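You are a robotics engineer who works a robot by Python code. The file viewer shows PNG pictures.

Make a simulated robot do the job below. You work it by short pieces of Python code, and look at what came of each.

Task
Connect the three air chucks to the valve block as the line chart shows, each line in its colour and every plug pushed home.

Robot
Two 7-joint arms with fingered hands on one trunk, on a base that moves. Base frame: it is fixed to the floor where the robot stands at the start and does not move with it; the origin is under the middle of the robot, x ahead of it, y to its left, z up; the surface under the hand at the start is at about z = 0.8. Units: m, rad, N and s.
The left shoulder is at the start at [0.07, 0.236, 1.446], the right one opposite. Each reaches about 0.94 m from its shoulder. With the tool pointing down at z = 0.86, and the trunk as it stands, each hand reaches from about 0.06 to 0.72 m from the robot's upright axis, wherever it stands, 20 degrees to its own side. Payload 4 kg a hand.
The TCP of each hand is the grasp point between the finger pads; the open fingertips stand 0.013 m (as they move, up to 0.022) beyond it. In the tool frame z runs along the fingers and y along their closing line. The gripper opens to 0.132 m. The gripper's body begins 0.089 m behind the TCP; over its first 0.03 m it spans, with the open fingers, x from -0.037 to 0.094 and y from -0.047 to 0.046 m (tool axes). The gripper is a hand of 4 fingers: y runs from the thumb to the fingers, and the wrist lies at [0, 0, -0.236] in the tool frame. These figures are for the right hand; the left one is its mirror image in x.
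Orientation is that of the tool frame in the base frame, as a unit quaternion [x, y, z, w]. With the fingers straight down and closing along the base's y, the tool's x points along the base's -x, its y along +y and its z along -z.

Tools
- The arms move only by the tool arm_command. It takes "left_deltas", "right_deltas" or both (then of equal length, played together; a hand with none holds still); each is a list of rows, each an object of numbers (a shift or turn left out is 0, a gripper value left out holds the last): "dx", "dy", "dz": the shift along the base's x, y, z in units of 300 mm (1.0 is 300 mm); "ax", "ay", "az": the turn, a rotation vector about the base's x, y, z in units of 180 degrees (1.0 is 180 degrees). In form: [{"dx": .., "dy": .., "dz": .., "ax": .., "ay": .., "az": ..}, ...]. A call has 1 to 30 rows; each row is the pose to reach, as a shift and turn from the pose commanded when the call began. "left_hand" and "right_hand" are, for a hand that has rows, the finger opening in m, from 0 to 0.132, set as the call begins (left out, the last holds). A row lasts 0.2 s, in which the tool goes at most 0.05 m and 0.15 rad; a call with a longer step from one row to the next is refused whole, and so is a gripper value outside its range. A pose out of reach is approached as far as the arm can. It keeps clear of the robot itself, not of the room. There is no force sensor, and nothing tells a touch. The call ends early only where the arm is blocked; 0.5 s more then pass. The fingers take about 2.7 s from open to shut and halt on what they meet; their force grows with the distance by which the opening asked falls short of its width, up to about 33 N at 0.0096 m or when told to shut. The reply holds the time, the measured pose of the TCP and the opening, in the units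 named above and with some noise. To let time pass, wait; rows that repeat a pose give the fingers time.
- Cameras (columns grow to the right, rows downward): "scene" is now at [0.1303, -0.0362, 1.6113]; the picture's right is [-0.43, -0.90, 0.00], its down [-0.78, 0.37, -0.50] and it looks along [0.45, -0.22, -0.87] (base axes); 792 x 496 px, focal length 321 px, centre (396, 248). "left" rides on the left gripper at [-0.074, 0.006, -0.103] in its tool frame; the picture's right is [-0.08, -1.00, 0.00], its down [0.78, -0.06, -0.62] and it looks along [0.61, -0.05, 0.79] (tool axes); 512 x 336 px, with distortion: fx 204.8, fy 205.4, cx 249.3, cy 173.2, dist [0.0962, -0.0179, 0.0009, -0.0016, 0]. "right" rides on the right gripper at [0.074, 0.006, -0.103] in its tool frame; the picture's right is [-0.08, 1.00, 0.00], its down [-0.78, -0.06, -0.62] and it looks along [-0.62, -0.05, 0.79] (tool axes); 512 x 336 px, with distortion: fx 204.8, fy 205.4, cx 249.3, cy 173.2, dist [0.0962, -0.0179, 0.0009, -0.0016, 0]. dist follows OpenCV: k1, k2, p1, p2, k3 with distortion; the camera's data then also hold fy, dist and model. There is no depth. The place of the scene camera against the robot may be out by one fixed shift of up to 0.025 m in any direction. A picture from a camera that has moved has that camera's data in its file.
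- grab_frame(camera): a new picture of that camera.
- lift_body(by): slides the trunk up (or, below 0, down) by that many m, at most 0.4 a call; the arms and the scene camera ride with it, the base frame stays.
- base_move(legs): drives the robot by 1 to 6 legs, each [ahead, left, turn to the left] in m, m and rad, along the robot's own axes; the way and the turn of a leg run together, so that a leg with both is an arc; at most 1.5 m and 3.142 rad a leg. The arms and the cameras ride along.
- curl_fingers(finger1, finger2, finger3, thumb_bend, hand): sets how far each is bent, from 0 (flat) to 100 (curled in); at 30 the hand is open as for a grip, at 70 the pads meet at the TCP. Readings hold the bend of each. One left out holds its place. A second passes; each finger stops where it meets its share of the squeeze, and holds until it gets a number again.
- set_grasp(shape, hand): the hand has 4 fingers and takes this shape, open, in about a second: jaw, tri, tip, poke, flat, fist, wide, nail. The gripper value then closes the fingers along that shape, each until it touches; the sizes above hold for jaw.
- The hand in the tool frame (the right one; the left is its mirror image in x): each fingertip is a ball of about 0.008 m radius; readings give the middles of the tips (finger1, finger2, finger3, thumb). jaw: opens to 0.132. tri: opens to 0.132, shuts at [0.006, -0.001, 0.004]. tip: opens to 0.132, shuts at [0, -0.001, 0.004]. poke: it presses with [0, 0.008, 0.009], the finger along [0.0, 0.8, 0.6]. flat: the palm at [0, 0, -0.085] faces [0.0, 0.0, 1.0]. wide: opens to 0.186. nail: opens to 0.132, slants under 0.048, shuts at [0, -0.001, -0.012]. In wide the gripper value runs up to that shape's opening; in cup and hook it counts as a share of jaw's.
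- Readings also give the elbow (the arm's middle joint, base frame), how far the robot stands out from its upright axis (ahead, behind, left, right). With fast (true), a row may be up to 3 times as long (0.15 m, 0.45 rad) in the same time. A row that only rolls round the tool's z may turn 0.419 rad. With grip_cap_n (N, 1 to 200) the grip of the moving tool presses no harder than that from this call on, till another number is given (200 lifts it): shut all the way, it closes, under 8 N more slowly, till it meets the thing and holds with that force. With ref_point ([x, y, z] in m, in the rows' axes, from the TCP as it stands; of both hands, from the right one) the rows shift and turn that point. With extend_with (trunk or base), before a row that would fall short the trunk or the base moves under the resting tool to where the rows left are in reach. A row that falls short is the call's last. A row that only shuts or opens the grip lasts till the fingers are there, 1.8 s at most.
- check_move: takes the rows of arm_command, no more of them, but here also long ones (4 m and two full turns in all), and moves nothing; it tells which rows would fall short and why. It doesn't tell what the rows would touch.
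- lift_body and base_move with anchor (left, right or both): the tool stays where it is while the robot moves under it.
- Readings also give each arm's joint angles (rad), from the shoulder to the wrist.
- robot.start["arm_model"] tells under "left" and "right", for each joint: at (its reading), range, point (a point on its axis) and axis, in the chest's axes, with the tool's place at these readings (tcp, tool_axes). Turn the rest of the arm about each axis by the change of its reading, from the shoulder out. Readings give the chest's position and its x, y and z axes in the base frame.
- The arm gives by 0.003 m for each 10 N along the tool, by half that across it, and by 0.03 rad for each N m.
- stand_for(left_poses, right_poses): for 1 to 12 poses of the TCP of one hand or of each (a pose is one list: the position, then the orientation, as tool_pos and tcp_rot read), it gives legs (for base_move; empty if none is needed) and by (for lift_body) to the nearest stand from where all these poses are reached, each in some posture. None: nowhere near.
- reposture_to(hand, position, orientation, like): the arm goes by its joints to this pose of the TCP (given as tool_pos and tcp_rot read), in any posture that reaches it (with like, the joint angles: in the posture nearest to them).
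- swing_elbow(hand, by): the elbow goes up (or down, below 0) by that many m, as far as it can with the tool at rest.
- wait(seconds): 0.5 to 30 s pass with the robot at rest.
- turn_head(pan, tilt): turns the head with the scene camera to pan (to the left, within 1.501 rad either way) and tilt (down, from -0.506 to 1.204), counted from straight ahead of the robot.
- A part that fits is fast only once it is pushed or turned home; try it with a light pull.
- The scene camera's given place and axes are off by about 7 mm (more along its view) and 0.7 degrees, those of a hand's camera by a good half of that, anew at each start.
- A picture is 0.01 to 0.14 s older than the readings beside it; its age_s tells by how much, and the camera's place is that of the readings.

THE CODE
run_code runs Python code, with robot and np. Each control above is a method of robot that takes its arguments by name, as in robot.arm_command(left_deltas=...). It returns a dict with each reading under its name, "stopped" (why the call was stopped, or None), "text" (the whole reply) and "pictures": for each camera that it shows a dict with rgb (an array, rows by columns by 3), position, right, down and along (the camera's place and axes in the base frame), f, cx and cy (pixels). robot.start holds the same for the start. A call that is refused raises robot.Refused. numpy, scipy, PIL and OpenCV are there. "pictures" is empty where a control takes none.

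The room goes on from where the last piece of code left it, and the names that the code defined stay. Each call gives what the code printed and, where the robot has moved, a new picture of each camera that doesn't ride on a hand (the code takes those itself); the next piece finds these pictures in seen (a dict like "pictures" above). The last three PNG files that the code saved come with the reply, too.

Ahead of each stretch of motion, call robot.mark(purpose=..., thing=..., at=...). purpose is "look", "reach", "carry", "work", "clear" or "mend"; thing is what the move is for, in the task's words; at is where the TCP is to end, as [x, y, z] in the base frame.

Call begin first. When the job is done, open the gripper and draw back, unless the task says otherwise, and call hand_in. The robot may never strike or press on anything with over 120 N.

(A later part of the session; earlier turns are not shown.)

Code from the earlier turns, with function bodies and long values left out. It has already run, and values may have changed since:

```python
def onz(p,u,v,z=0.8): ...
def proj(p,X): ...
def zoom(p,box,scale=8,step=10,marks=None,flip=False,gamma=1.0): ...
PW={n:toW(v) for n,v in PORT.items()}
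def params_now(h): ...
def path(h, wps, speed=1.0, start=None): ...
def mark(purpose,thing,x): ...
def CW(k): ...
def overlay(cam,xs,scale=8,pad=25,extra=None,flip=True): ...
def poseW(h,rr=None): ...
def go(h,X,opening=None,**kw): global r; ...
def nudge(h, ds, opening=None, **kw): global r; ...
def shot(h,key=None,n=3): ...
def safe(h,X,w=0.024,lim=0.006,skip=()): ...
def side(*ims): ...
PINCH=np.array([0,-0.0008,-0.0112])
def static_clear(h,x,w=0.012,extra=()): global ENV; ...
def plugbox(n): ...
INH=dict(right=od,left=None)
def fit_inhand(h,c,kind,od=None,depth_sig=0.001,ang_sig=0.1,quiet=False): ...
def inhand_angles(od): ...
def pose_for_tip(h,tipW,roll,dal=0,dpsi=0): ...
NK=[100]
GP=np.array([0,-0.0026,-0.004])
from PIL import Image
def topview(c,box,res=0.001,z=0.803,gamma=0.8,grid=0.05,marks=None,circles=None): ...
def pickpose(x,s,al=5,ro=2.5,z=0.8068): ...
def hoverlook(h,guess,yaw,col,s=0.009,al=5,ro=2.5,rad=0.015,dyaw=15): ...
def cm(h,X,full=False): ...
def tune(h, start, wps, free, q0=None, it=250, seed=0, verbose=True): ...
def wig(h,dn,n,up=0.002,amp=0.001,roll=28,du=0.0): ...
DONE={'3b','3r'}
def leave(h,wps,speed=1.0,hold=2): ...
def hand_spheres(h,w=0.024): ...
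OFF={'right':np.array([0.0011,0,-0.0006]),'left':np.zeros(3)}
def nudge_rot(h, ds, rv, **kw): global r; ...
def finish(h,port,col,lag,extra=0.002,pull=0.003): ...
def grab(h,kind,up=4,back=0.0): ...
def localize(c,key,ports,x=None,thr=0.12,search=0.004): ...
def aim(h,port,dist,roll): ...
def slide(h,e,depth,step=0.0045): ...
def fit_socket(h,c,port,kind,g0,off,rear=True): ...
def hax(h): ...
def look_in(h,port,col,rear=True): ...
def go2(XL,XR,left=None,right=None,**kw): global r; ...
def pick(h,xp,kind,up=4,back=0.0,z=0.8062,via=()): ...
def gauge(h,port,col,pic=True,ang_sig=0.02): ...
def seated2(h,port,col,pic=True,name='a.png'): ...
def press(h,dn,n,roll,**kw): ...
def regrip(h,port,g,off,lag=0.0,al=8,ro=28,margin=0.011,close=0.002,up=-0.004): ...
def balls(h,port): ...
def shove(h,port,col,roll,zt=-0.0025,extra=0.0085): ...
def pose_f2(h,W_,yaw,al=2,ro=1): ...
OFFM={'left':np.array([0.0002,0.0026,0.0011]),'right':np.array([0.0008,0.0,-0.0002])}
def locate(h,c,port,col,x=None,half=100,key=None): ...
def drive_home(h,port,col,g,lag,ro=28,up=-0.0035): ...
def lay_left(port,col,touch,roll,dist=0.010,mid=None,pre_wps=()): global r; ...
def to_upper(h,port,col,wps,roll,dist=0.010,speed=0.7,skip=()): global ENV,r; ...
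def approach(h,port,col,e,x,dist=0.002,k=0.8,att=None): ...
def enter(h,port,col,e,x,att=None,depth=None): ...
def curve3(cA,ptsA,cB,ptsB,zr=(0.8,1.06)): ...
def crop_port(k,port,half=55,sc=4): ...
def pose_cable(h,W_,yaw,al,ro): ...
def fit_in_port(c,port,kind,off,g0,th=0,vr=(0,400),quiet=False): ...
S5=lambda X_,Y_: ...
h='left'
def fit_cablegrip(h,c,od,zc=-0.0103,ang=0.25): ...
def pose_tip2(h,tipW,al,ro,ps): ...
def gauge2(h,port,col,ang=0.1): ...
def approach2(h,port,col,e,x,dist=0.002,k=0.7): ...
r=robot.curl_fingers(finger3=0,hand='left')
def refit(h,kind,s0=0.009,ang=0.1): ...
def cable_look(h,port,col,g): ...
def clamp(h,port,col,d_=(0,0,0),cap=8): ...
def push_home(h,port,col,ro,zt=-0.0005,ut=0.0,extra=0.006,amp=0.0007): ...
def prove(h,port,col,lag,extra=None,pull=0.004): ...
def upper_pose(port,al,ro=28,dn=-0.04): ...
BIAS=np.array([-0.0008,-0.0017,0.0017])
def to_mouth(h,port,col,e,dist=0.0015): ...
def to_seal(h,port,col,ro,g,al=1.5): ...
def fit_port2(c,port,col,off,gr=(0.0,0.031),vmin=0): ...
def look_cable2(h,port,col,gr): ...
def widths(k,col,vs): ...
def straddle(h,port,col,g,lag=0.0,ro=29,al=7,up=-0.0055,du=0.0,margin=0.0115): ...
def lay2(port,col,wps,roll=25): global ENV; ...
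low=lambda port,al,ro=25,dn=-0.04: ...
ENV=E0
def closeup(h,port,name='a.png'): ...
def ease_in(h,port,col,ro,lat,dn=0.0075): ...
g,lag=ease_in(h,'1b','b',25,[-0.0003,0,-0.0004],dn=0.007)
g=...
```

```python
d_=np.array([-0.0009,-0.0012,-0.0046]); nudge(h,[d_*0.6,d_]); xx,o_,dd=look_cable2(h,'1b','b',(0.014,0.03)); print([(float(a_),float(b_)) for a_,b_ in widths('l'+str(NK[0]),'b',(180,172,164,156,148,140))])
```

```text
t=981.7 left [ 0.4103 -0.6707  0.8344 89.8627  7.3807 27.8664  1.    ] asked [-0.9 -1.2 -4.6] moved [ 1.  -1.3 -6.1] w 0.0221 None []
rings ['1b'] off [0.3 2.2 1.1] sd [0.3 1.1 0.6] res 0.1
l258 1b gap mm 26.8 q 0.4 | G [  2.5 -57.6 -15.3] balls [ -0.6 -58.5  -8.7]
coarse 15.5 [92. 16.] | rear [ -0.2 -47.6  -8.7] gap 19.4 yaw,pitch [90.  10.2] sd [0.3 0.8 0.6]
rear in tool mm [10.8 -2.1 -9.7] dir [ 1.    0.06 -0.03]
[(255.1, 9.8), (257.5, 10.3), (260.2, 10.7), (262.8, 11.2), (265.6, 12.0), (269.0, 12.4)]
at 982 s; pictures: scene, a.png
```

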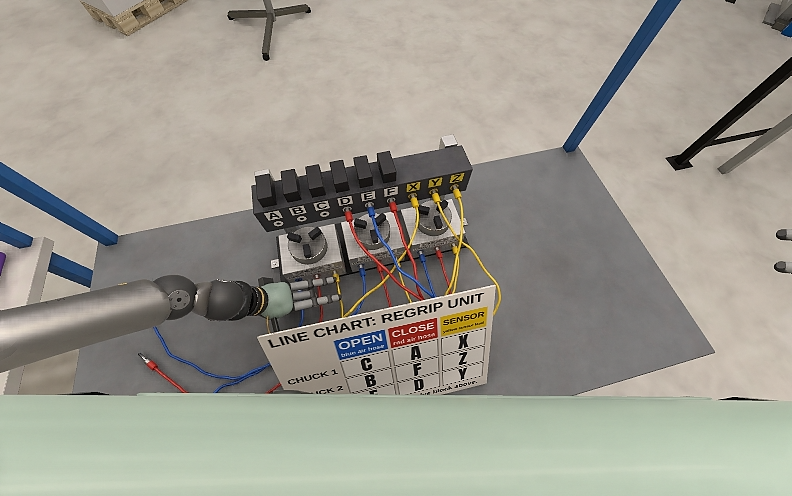

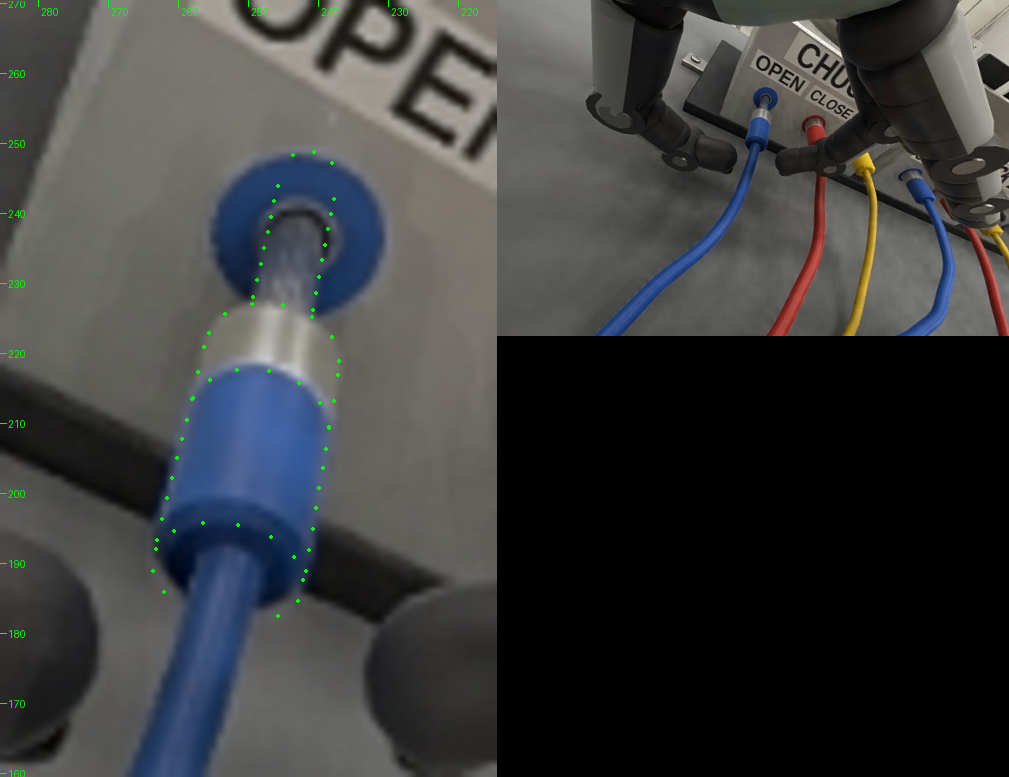

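```python
ey,ez=hax(h); sep,g=clamp(h,'1b','b',np.array([0,0.0005,0])+ez*0.0003); Image.open('a.png').save('b.png')
if sep>0.0188:
    OFF[h]=np.array([0.0006,0.0022,0.0008]); g,lag=push_home(h,'1b','b',28,zt=0.0003,extra=0.007)
```

```text
t=983.6 left [ 0.4099 -0.6697  0.8356 89.7966  7.4738 27.9486  1.    ] asked [-0.1  0.5  0.3] moved [-0.4  1.   1.2] w 0.0007 None []
tips [-0.0003  0.0083 -0.0104] [ 0.0003 -0.012  -0.0117] sep 20.3
rings ['1b'] off [0.9 2.  0.9] sd [0.3 1.1 0.6] res 0.1
l259 1b gap mm 26.4 q 0.51 | G [  2.7 -56.7 -14.3] balls [ -0.4 -57.7  -7.7]
t=989.7 left [ 0.4109 -0.6479  0.8431 89.7901  7.1216 27.8406  1.    ] asked [ 0.7 28.7  8.2] moved [ 1.  21.8  7.5] w 0.0007 None []
rings ['1b'] off [0.4 2.  0.7] sd [0.3 1.  0.7] res 0.0
l260 1b gap mm 0.6 q 0.69 | G [  3.  -34.9  -7.1] balls [ -0.  -35.8  -0.5]
lag 6.9 [[-0.0233, 0.0781, 0.0045], [-0.0003, 0.0083, -0.0104], [0.0228, 0.087, -0.0001], [0.0003, -0.012, -0.0117]] blocks:f3 6, plug1r:f2 8, chuck:f3 18, plug1y:f3 22, table:thumb 26
at 990 s; pictures: scene, b.png, a.png
```

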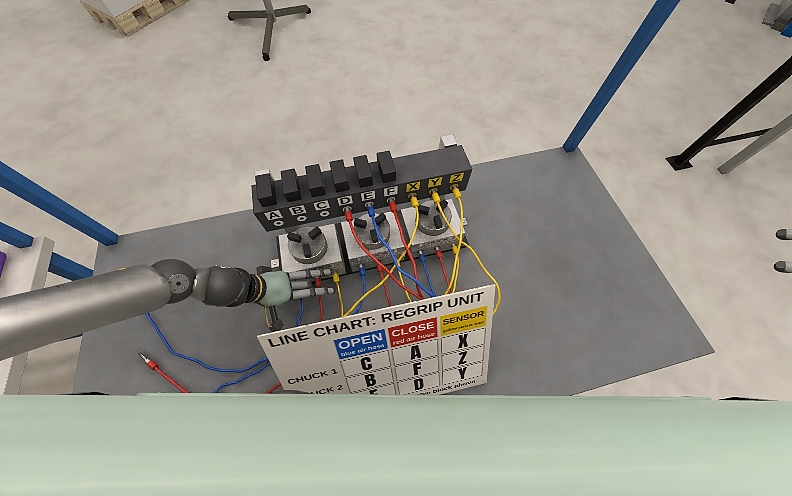

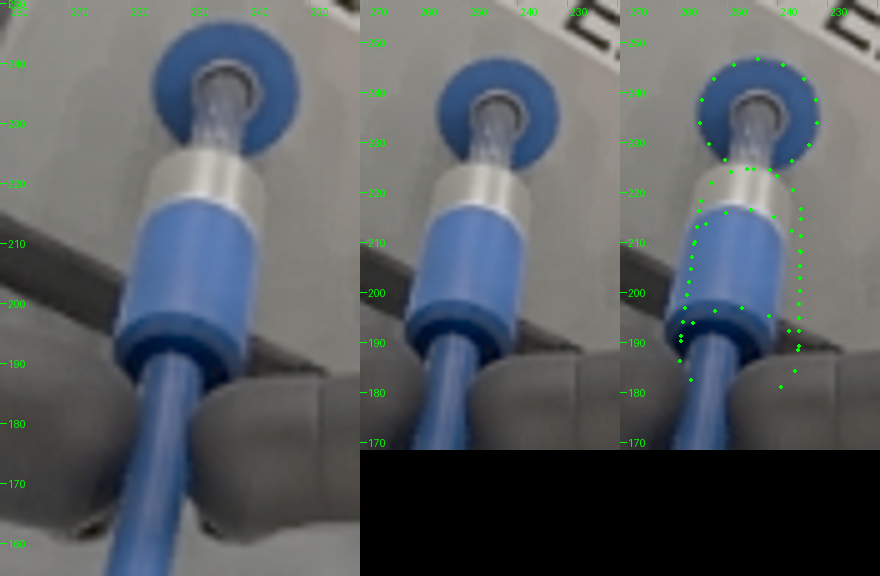

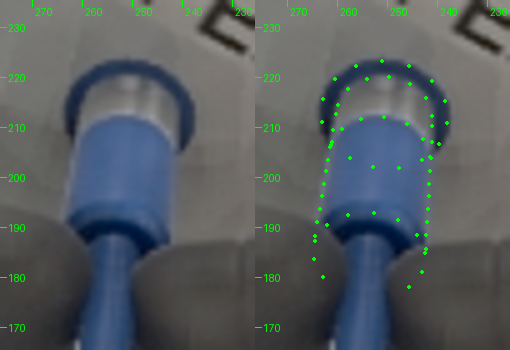

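```python
g=prove(h,'1b','b',lag); print(DONE); PB=[plugbox(n) for n in DONE]
cs=shot('scene','s_left3'); topview(cs,(-0.15,0.55,-0.95,-0.38),0.0007).save('b.png'); print(onz(cs,144,309,0.8045),onz(cs,138,294,0.8045))
```

```text
t=991.4 left [ 0.4109 -0.6513  0.8438 89.802   7.4338 27.8868  1.    ] asked [  0.  -10.9   0. ] moved [ 0.  -3.4  0.7] w 0.0001 None []
rings ['1b'] off [0.5 2.1 0.8] sd [0.3 1.  0.6] res 0.0
l261 1b gap mm 0.6 q 0.68 | G [  3.2 -38.3  -6.2] balls [  0.2 -39.2   0.4]
[[-0.0233, 0.0781, 0.0045], [-0.0003, 0.0083, -0.0104], [0.0228, 0.087, -0.0001], [0.0003, -0.0134, -0.0128]]
{'3r', '2r', 'F', '3b', '2y', 'Z', '2b', '1y', 'X', '3y', 'E', '1b', 'D', '1r', 'Y'}
[ 0.0174 -0.5748  0.8045] [-0.0008 -0.5293  0.8045]
at 991 s; pictures: scene, a.png, b.png
```

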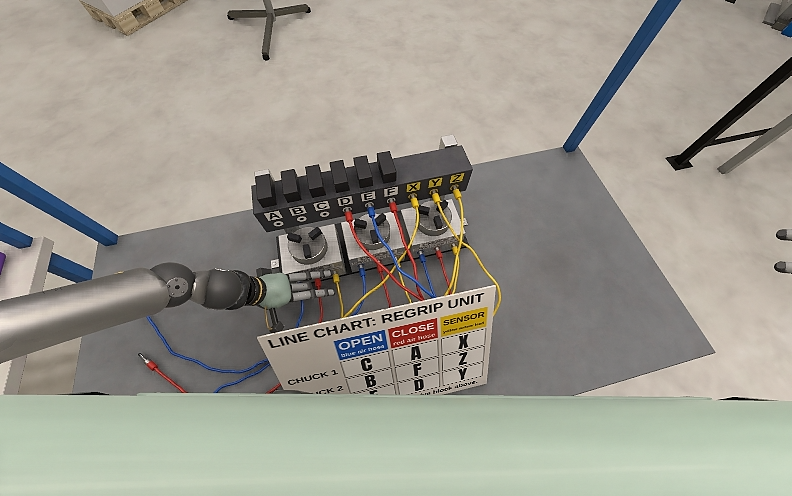

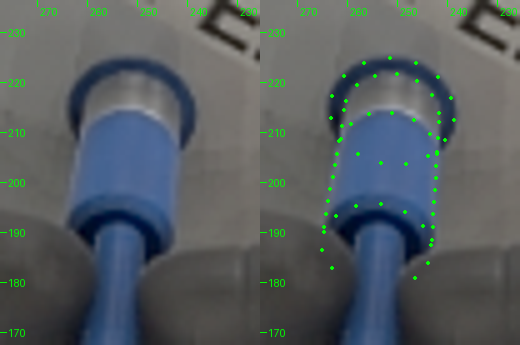

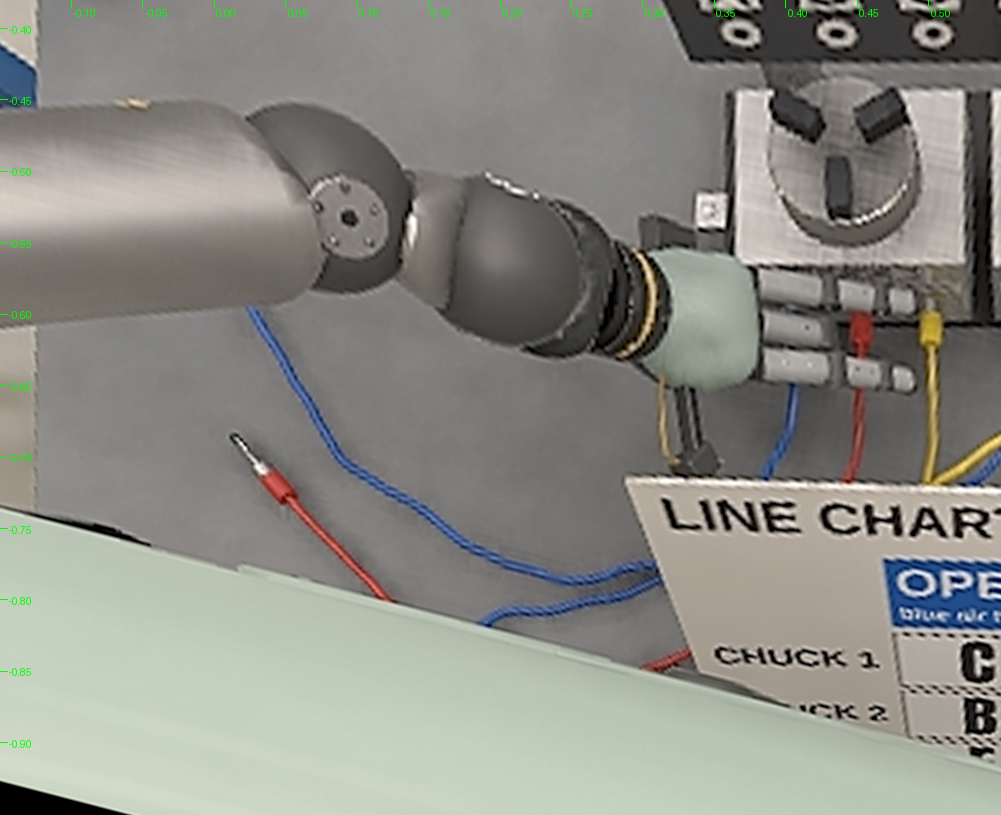

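```python
xg=np.array([0.015,-0.577,0.8045,np.radians(116)]); xp=pickpose(xg,0.0105,6); hv=xp.copy(); hv[2]=0.848
X=leave(h,[(0.31,-0.665,0.915,96,7,16,0),(0.12,-0.61,0.91,110,6,6,0),tuple(hv)])
E0=ENV; ENV=E0+[plugbox(n) for n in DONE if n!='1b']; ok=cm(h,np.vstack([X,[xp]])) and safe(h,X,lim=0.003); ENV=E0
if ok:
    mark('reach','blue air hose of chuck 1',xp); go(h,X,opening=0.024,grip_cap_n=200); x,xp=hoverlook(h,xg[:2],116,'b',0.0105,6,2.5,rad=0.02,dyaw=20)
```

```text
CM: every row is in reach
rows 14 ikerr 0.0 q [ 0.51  1.29 -1.28  1.15 -0.68  0.03  0.56] elb [ 0.04 -0.8   1.34] | plug1r:f2@0 9, blocks:f3@0 11, table:thumb@0 22, plug1y:f3@0 23
t=995.5 left [  0.0094  -0.5685   0.8485 116.0181   5.8038   2.564    0.    ] err mm [-1.  -0.9  0.5] w 0.0245 elb [ 0.04 -0.8   1.35] q [ 0.51  1.31 -1.28  1.17 -0.68  0.04  0.56] []
plug [ 0.0148 -0.5827  0.8043] yaw 115.6 | coarse [ 0.0145 -0.5805] 116 score 13.3 sd [0.23 0.33]
pick [  0.0103  -0.5732   0.8068 115.6029   6.       2.5      0.    ] now [  0.0094  -0.5685   0.8485 116.0181   5.8038   2.564    0.    ]
at 995 s; pictures: scene, a.png
```

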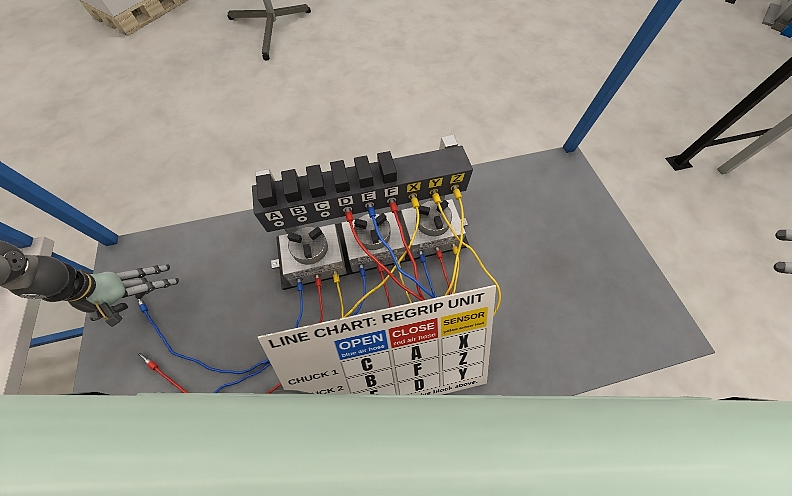

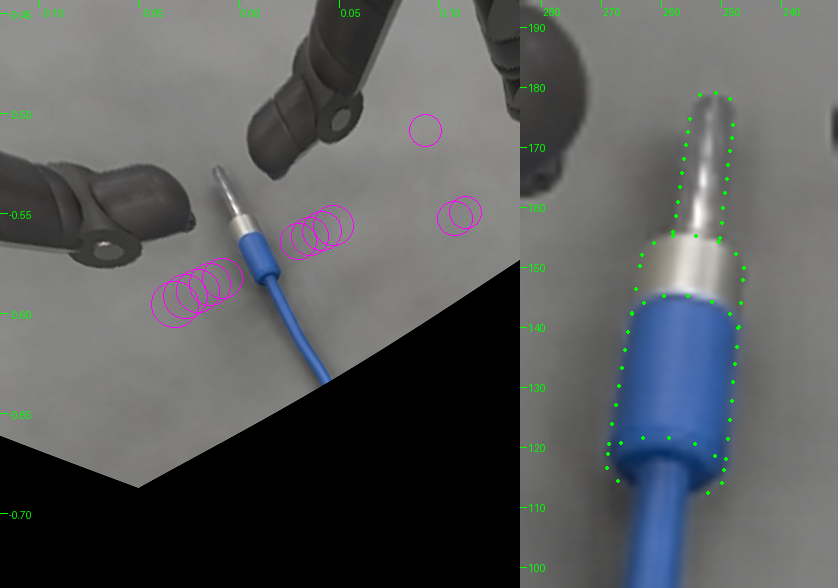

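```python
ok=pick(h,xp,'air',back=0.012)
if ok: x,od=refit(h,'air',0.007)
```

```text
CM: every row is in reach
rows 3 ikerr 0.0001 q [ 0.49  1.19 -1.31  1.01 -0.62  0.06  0.52] elb [ 0.05 -0.8   1.31] | bench2:thumb@0 163, upL:box@0 185, tab:f1@2 214, plate:f1@2 239
t=996.4 left [  0.0091  -0.5729   0.808  115.6958   6.2078   2.3723   0.    ] err mm [-1.2  0.3  1.8] w 0.0249 elb [ 0.05 -0.79  1.32] q [ 0.48  1.2  -1.3   1.03 -0.61  0.06  0.52] []
t=998.3 left [  0.0121  -0.5731   0.8082 115.7133   5.9544   2.9521   0.    ] asked [0 0 0] moved [ 3.  -0.2  0.2] w 0.0092 None []
t=999.5 left [  0.0143  -0.5845   0.8395 115.764    6.0988   2.3963   0.    ] asked [  5.2 -10.8  32. ] moved [  2.2 -11.4  31.2] w 0.0093 None []
in hand: s 0.0059 at [ 0.     -0.0025 -0.0038] alpha 3.4 psi 1.0 | yaw,pitch [116.9   2.7]
[[-0.0232, 0.091, -0.0028], [0.0, 0.0107, -0.0102], [0.0228, 0.0855, 0.0005], [-0.0003, -0.0166, -0.0126]] [12.0, 73.0, 18.0, 56.0]
in hand: s 0.0059 at [ 0.     -0.0025 -0.0038] alpha 3.4 psi 1.0 | yaw,pitch [116.9   2.7]
in hand: s 0.0059 at [ 0.     -0.0025 -0.0038] alpha 3.4 psi 1.0 | yaw,pitch [116.9   2.7]
in hand: s 0.006 at [ 0.     -0.0025 -0.0039] alpha 3.4 psi 1.0 | yaw,pitch [116.9   2.7]
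at 1000 s; pictures: scene, a.png
```

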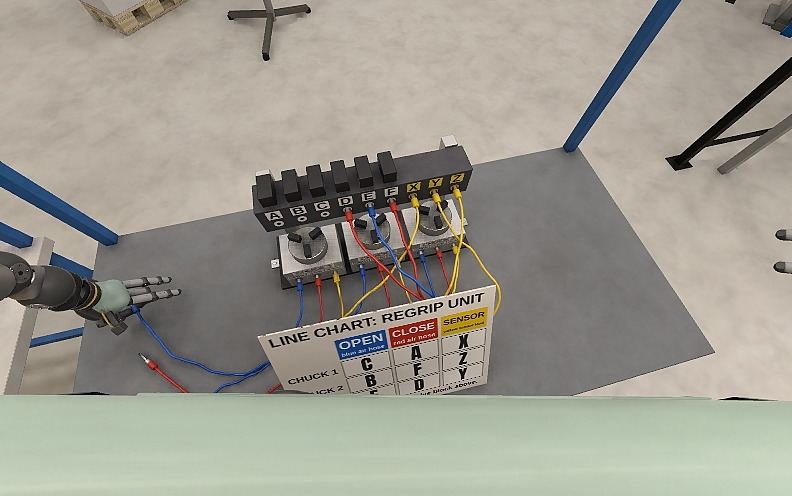

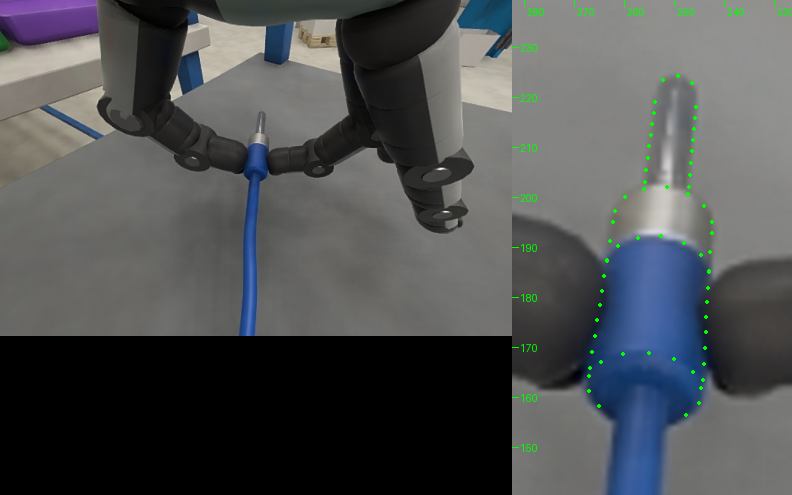

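```python
import inspect
c=robot.grab_frame(camera='scene')['pictures']['scene']; Image.fromarray(c['rgb']).resize((1584,992),Image.LANCZOS).save('a.png')
c=robot.grab_frame(camera='left')['pictures']['left']; Image.fromarray(c['rgb']).rotate(180).resize((1024,672),Image.LANCZOS).save('b.png')
print(params_now(h), INH[h], inhand_angles(INH[h]))
print(PW)
```

```text
[  0.0143  -0.5845   0.8395 115.764    6.0988   2.3963   0.    ] (array([-0.0059, -0.0024, -0.0042]), array([ 0.9981, -0.0175,  0.059 ])) (np.float64(3.3843002894552745), np.float64(1.0019064001241083))
{'A': array([ 0.4239, -0.5599,  1.0337]), 'B': array([ 0.4719, -0.5599,  1.0337]), 'C': array([ 0.52  , -0.5599,  1.0337]), 'D': array([ 0.568 , -0.5599,  1.0337]), 'E': array([ 0.616 , -0.5599,  1.0337]), 'F': array([ 0.664 , -0.5599,  1.0337]), 'X': array([ 0.712 , -0.5599,  1.0337]), 'Y': array([ 0.7601, -0.5599,  1.0337]), 'Z': array([ 0.8081, -0.5599,  1.0337]), '1b': array([ 0.41  , -0.61  ,  0.8437]), '1r': array([ 0.456 , -0.61  ,  0.8437]), '1y': array([ 0.502 , -0.61  ,  0.8437]), '2b': array([ 0.57  , -0.61  ,  0.8437]), '2r': array([ 0.616 , -0.61  ,  0.8437]), '2y': array([ 0.662 , -0.61  ,  0.8437]), '3b': array([ 0.73  , -0.61  ,  0.8437]), '3r': array([ 0.776 , -0.61  ,  0.8437]), '3y': array([ 0.822 , -0.61  ,  0.8437])}
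at 1000 s; pictures: a.png, b.png
```

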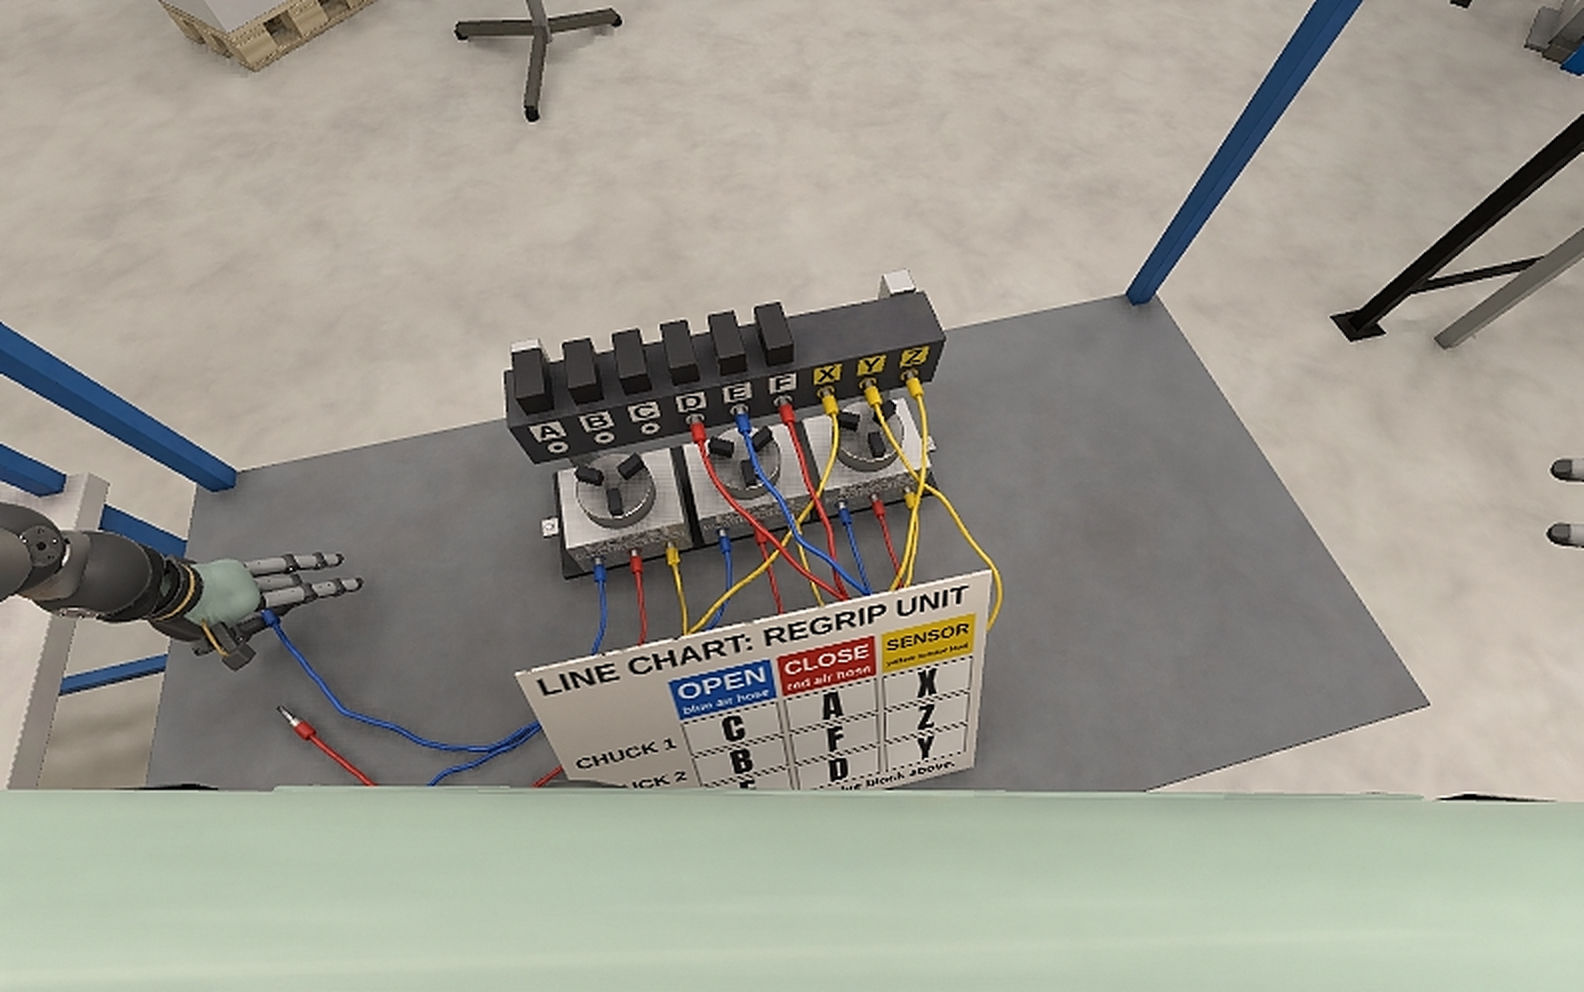

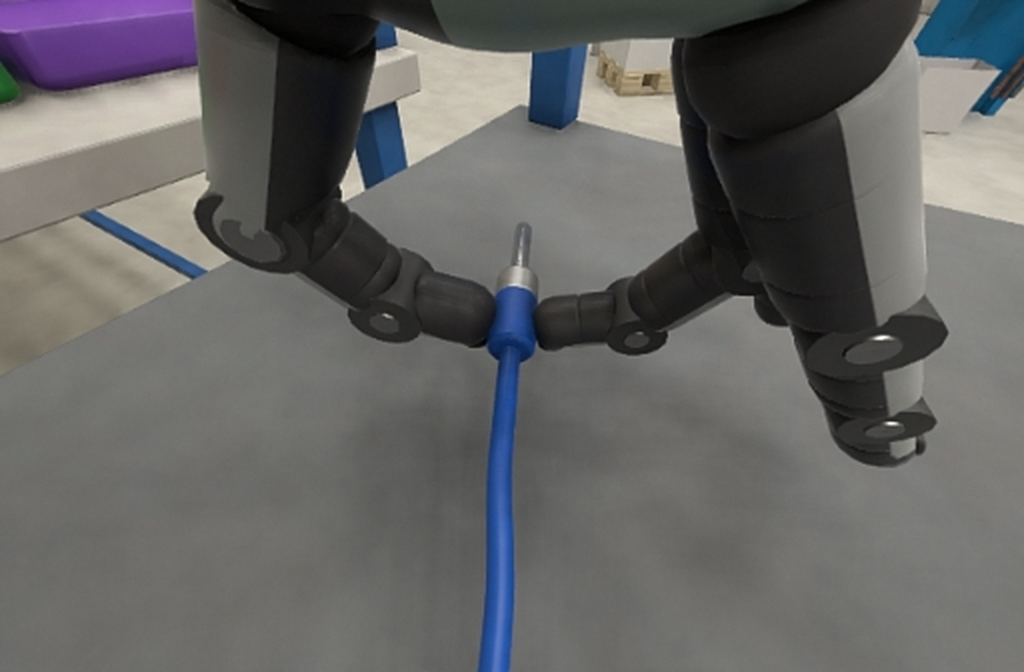

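```python
print(len(ENV),len(E0), [e[0] if isinstance(e,(tuple,list)) else e for e in ENV])
PB=[plugbox(n) for n in DONE]; ENV=E0+PB
end=pose_for_tip(h,PW['C']+[0,-0.025,0.022],26); print(np.round(end,3))
wps=[[0.04,-0.58,0.89,112,6,6,0],[0.13,-0.585,0.98,104,6,12,0],[0.28,-0.63,1.08,96,5,18,0],[0.43,-0.65,1.09,91,4,23,0],list(end)]
W_=tune(h,params_now(h),wps,[[5,3,5],[8,4,6],[8,4,6],[3,2,3],[0,0,0]],it=120)
X=path(h,W_); print(cm(h,X), safe(h,X,0.012))
```

```text
29 29 ['table', 'plate', 'blocks', 'bar', 'postL', 'postR', 'sign', 'upL', 'upR', 'bench2', 'chartbase', 'chart', 'gusset', 'gusset', 'solenoids', 'chuck', 'chuck', 'jaw', 'jaw', 'chuck', 'chuck', 'jaw', 'jaw', 'chuck', 'chuck', 'jaw', 'jaw', 'lamp', 'tab']
[ 0.518 -0.639  1.063 90.     3.384 26.     1.002]
cost 0.03 its 119
[[112, 6, 6], [104, 6, 12], [96, 5, 18], [91, 4, 23], [90, 3, 26]]
CM: every row is in reach
rows 16 ikerr 0.0 q [ 0.79  0.97 -1.03  2.19 -1.22 -0.34  1.2 ] elb [ 0.11 -0.73  1.31] | bar:plug@15 25, plugD:plug@15 42, solenoids:plug@13 45, table:plug@0 49
True True
at 1000 s; pictures: scene
```

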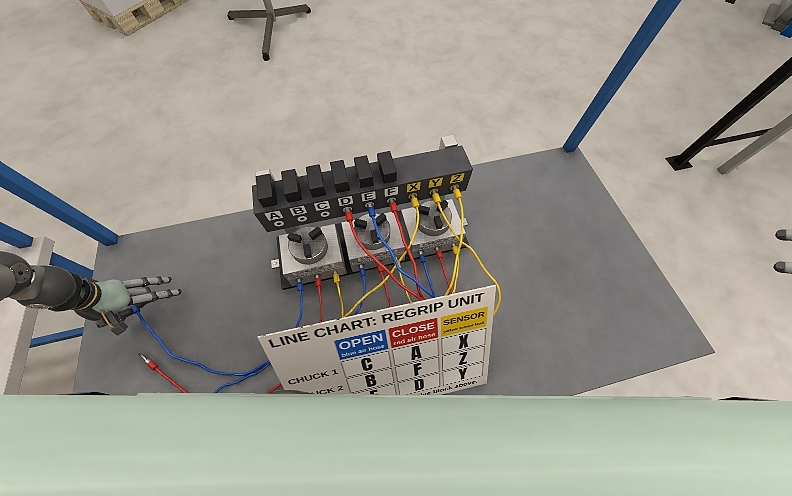

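```python
mark('carry',"chuck 1's blue line plug to valve port C",pose_for_tip(h,PW['C'],28))
go(h,X,opening=0.0,grip_cap_n=15)
c=shot(h,'lC0'); x,od=fit_inhand(h,c,'air',od=INH[h],depth_sig=0.0005,ang_sig=0.2); print(od,inhand_angles(od))
side(Image.fromarray(c['rgb']).rotate(180),overlay(c,[x],5,15)).save('a.png')
```

```text
t=1003.3 left [ 0.5207 -0.6393  1.0635 89.9924  3.225  25.9879  1.0019] err mm [ 2.4 -0.5  0.4] w 0.0076 elb [ 0.11 -0.72  1.31] q [ 0.8   0.98 -1.04  2.2  -1.21 -0.34  1.22] []
in hand: s 0.0068 at [ 0.     -0.0023 -0.0038] alpha -0.8 psi -0.3 | yaw,pitch [90.5  4.2]
(array([-0.0068, -0.0023, -0.0037]), array([ 0.9999,  0.0058, -0.0133])) (np.float64(-0.7635288584864374), np.float64(-0.33122481169032236))
at 1005 s; pictures: scene, a.png
```

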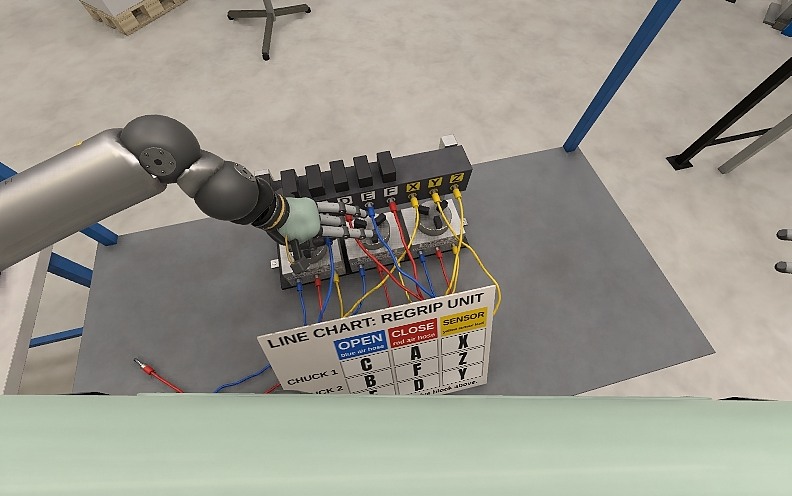

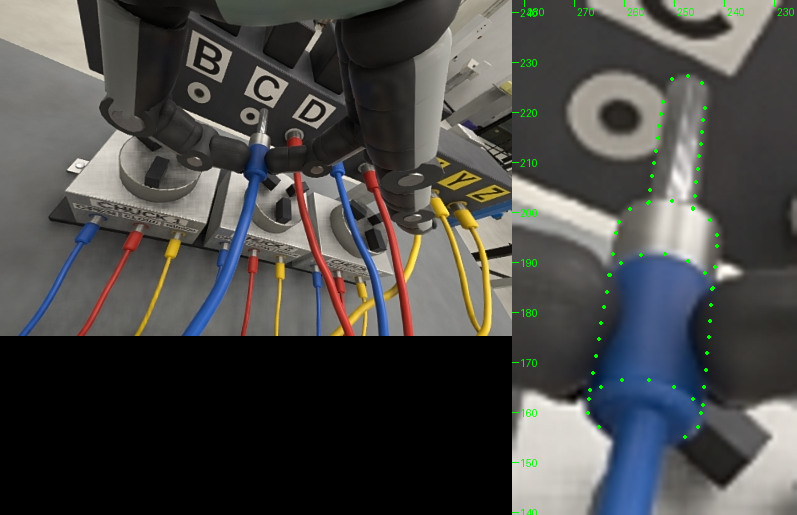

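```python
INH[h]=od
for dal in (0,2,4):
    for dn in(-0.011,0.0,0.008):
        xx=pose_for_tip(h,PW['C']+[0,dn,-0.001],28,dal); print(dal,dn,np.round(xx,4),static_clear(h,xx,0.010))
print(BIAS,OFFM,GP,PINCH)
```

```text
0 -0.011 [ 0.5178 -0.6233  1.0399 90.     -0.7635 28.     -0.3312] bar:plug 11, plugE:f3 22, plugD:f3 23, solenoids:box 32, plugF:f3 61
0 0.0 [ 0.5178 -0.6123  1.0399 90.     -0.7635 28.     -0.3312] bar:plug -0, plugE:f3 21, plugD:f2 22, solenoids:box 25, plugF:f3 60
0 0.008 [ 0.5178 -0.6043  1.0399 90.     -0.7635 28.     -0.3312] bar:plug -8, plugD:f2 18, solenoids:palm 18, plugE:f3 21, plugF:f3 60
2 -0.011 [ 0.5178 -0.6235  1.0399 90.      1.2365 28.     -0.3312] bar:plug 11, plugE:f3 22, plugD:f3 24, solenoids:box 36, plugF:f3 61
2 0.0 [ 0.5178 -0.6125  1.0399 90.      1.2365 28.     -0.3312] bar:plug -0, plugE:f3 21, plugD:f2 23, solenoids:f3 28, plugF:f3 61
2 0.008 [ 0.5178 -0.6045  1.0399 90.      1.2365 28.     -0.3312] bar:plug -8, plugD:f2 18, solenoids:f3 20, plugE:f3 21, plugF:f3 61
4 -0.011 [ 0.5178 -0.6238  1.0399 90.      3.2365 28.     -0.3312] bar:plug 11, plugE:f3 23, plugD:f3 24, solenoids:box 40, plugF:f3 62
4 0.0 [ 0.5178 -0.6128  1.0399 90.      3.2365 28.     -0.3312] bar:plug 0, plugE:f3 22, plugD:f2 23, solenoids:f3 30, plugF:f3 61
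4 0.008 [ 0.5178 -0.6048  1.0399 90.      3.2365 28.     -0.3312] bar:plug -8, plugD:f2 18, solenoids:f3 22, plugE:f3 22, plugF:f3 61
[-0.0008 -0.0017  0.0017] {'left': array([0.0002, 0.002 , 0.0006]), 'right': array([ 0.0008,  0.    , -0.0002])} [ 0.     -0.0026 -0.004 ] [ 0.     -0.0008 -0.0112]
at 1005 s; pictures: none, as the robot has not moved
```

```python
p,col='C','blue'
pre=pose_for_tip(h,PW[p]+[0,-0.011,-0.001]-np.array([0.0003,0.0028,0.0007]),28,0.5)
go(h,path(h,[pre],speed=0.5)); OFF[h]=OFFM[h].copy(); e,off,x,c=gauge(h,p,col,ang_sig=0.2); print(off)
```

```text
t=1006.5 left [ 0.5172 -0.625   1.0388 89.8996  0.1044 28.0126 -0.3312] err mm [-0.3  1.1 -0.4] w 0.0075 elb [ 0.11 -0.73  1.3 ] q [ 0.76  0.98 -1.04  2.08 -1.14 -0.26  1.09] []
in hand: s 0.0068 at [ 0.     -0.0025 -0.0038] alpha -0.1 psi -1.1 | yaw,pitch [89.3  0.5]
rings ['B', 'C'] off [ 0.6  1.9 -0.3] sd [0.1 0.5 0.3] res 0.2
l262 tip-port mm [  0.4 -10.8  -2.1]
[ 0.0006  0.0019 -0.0003]
at 1007 s; pictures: scene, a.png
```

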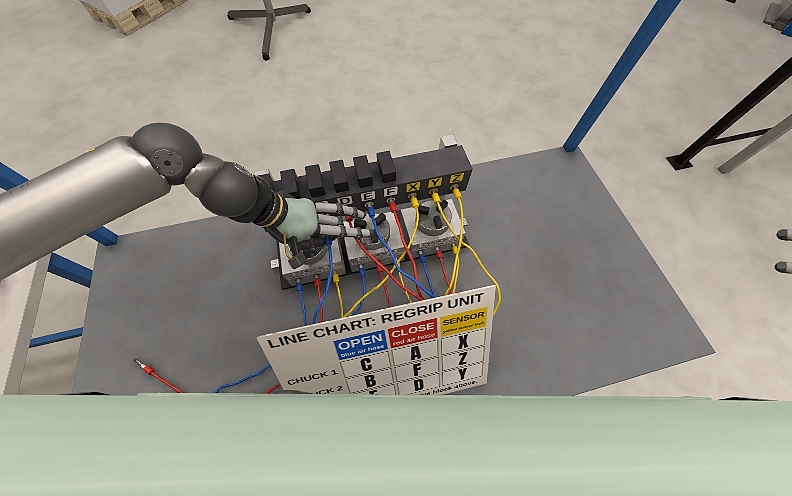

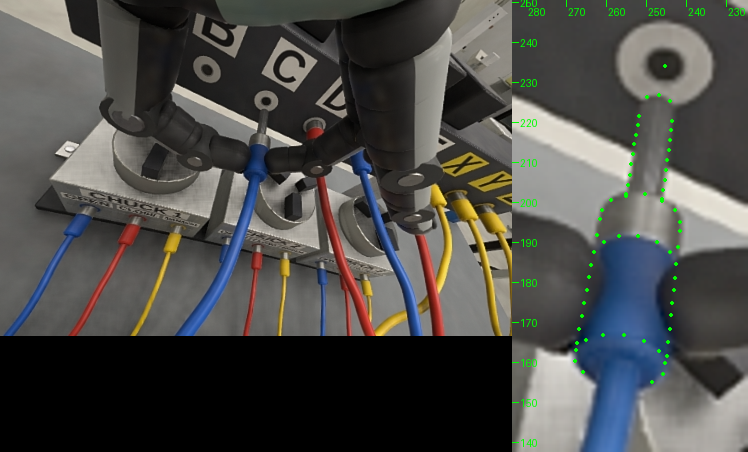

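```python
mark('work',"push the blue plug into valve port C",pose_for_tip(h,PW['C']+[0,0.026,0],28))
e,off,x,c=to_mouth(h,p,col,e)
```

```text
t=1008.0 left [ 0.5175 -0.6136  1.0367 89.8539 -0.0179 27.9359 -0.3312] asked [ 0.4 11.   0.4] moved [ 0.3 11.4 -2.1] w 0.0075 None []
in hand: s 0.0071 at [ 0.     -0.0023 -0.0037] alpha -3.2 psi -1.2 | yaw,pitch [90.6  3.2]
rings ['B', 'C'] off [-0.1  2.2  1.1] sd [0.1 0.4 0.3] res 0.1
l263 tip-port mm [-0.9  0.6 -0.3]
with bias [-1.7 -1.1  1.4]
at 1008 s; pictures: scene, a.png
```

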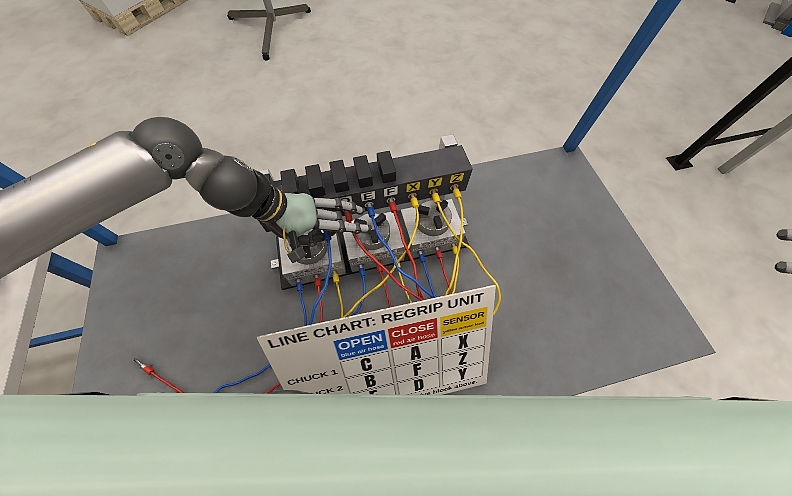

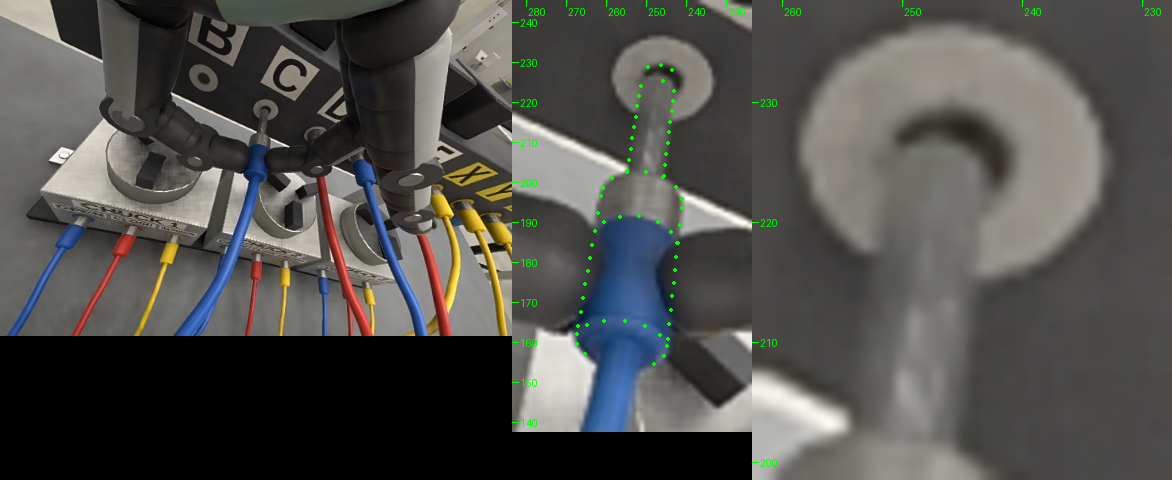

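```python
INH[h]=od
g,lag=ease_in(h,p,col,28,[0.0007,0,0.0004])
```

```text
t=1009.4 left [ 0.5181 -0.6072  1.0393 89.8341  0.0323 27.9512 -0.3312] asked [0.7 7.5 0.4] moved [0.5 6.4 2.6] w 0.0072 None []
rings ['B', 'C'] off [-0.1  2.3 -0.1] sd [0.1 0.5 0.4] res 0.4
Traceback (most recent call last):
  File "code314", line 4, in ease_in
    g,off,c=seated2(h,port,col,name='a.png'); uv=proj(c,[PW[port]-off])[0]; u_,v_=int(uv[0]),int(uv[1])
            ~~~~~~~^^^^^^^^^^^^^^^^^^^^^^^^^
  File "code145", line 29, in seated2
    g,q=depth_of(c,port,kind,off,col); x=np.r_[PW[port]-off+[0,-g-DIM[kind][1],0],np.pi/2,0,DIM[kind]]; p,R=poseW(h)
        ~~~~~~~~^^^^^^^^^^^^^^^^^^^^^
  File "code64", line 10, in depth_of
    prof=np.array([colmask(samp(img,proj(c,P0+rad-d*(g+dim[1]-dim[0]))),col).mean() for g in gs])
                   ~~~~~~~^^^^^^^^^^^^^^^^^^^^^^^^^^^^^^^^^^^^^^^^^^^^^^^^^^
  File "code64", line 4, in colmask
    return dict(b=(B_-(R_+G_)/2)/s*4,r=(R_-(G_+B_)/2)/s*3,y=((R_+G_)/2-B_)/s*3)[col]
           ~~~~~~~~~~~~~~~~~~~~~~~~~~~~~~~~~~~~~~~~~~~~~~~~~~~~~~~~~~~~~~~~~~~~^^^^^
KeyError: 'blue'
at 1009 s; pictures: scene
```

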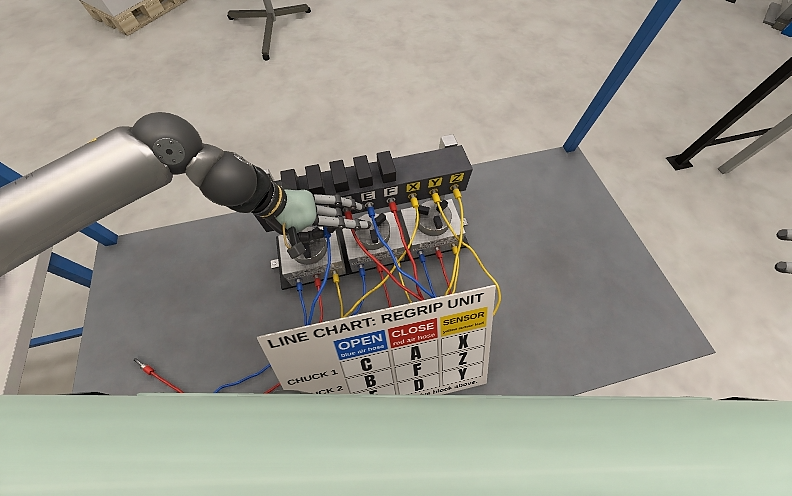

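```python
col='b'
g,off,c=seated2(h,p,col,name='a.png'); uv=proj(c,[PW[p]-off])[0]; u_,v_=int(uv[0]),int(uv[1])
side(Image.open('a.png'),zoom(c,(u_-17,v_-26,u_+18,v_+14),12,flip=True,gamma=0.6)).save('a.png'); print(g,r[h+'_fingertips'])
```

```text
rings ['B', 'C'] off [-0.1  2.3 -0.1] sd [0.1 0.5 0.4] res 0.4
l265 C gap mm 25.2 q 0.8 | G [ -0.2 -45.   -1.8] balls [ -3.2 -45.    4.9]
0.025200000000000014 [[-0.0229, 0.0842, 0.0017], [0.0004, 0.0092, -0.0108], [0.0223, 0.0777, 0.0038], [-0.0003, -0.0144, -0.013]]
at 1009 s; pictures: a.png
```

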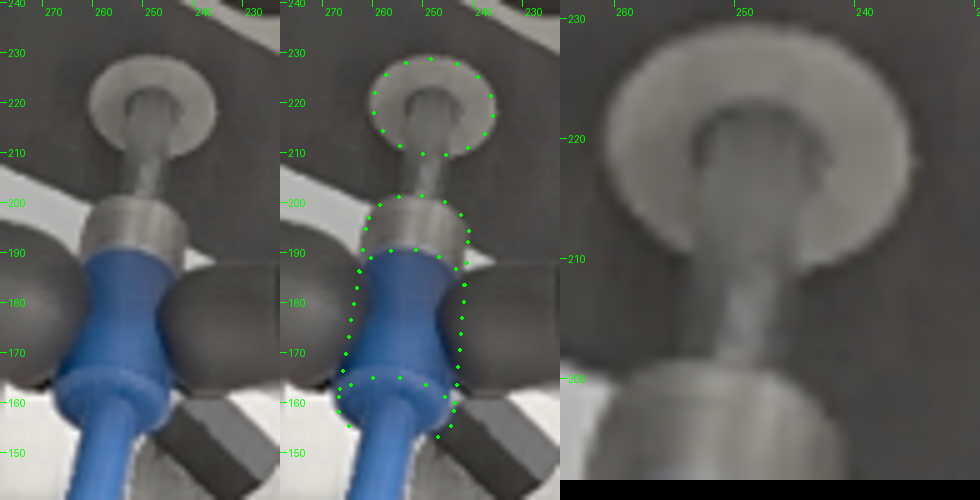

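```python
g=to_seal(h,p,col,28,g)
```

```text
t=1010.8 [ 0.5182 -0.6007  1.0389 89.0454  1.8825 28.1025 -0.3312] asked [0.7 7.2 0.8] moved [ 0.2  6.7 -0.4] None
rings ['B', 'C'] off [-0.1  2.4  0.7] sd [0.1 0.5 0.4] res 0.2
l266 C gap mm 19.2 q 0.84 | G [  0.  -38.2  -1.3] balls [ -3.  -38.4   5.3]
[[-0.0229, 0.0842, 0.0017], [0.0004, 0.0092, -0.0108], [0.0223, 0.0777, 0.0038], [-0.0003, -0.0144, -0.013]] bar:f3 5, solenoids:f3 15, plugD:f2 16, plugD:f2 16, plugE:f3 21
at 1011 s; pictures: scene, b.png
```

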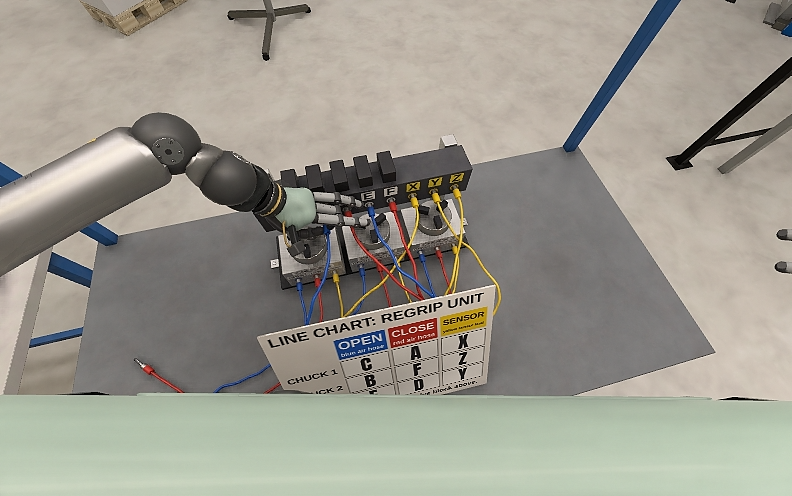

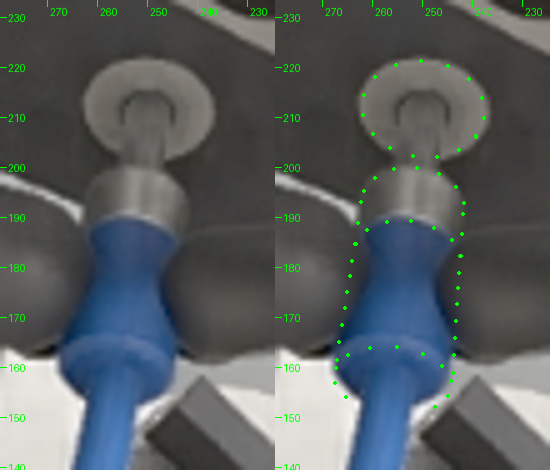

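```python
OFF[h]=np.array([0.0001,0.0026,0.0006])
xx,o,d=straddle(h,p,col,0.0188,0.0,ro=29,up=-0.0065,du=0.001)
```

```text
t=1013.8 left [ 0.5211 -0.6199  1.0277 90.0896  6.9074 29.0573  1.    ] err mm [-0.6  1.9  0.8] w 0.0227 elb [ 0.1  -0.74  1.3 ] q [ 0.68  1.01 -1.04  2.13 -1.01 -0.4   1.02] []
rings ['B', 'C'] off [0.9 1.8 0.3] sd [0.1 0.6 0.3] res 0.5
l267 C gap mm 29.6 q 0.33 | G [  3.9 -57.3 -12.8] balls [  0.8 -58.2  -6.3]
coarse 18.3 [88. 14.] | rear [ -2.4 -47.8  -9. ] gap 19.7 yaw,pitch [87.  10.5] sd [0.2 0.6 0.5]
rear in tool mm [10.1 -6.5 -9.2] dir [ 0.99  0.12 -0.01]
widths [(261.8, 9.9), (264.9, 9.7), (267.6, 9.9), (270.6, 10.5), (273.8, 11.2), (256.5, -30.0)]
at 1014 s; pictures: scene, a.png
```

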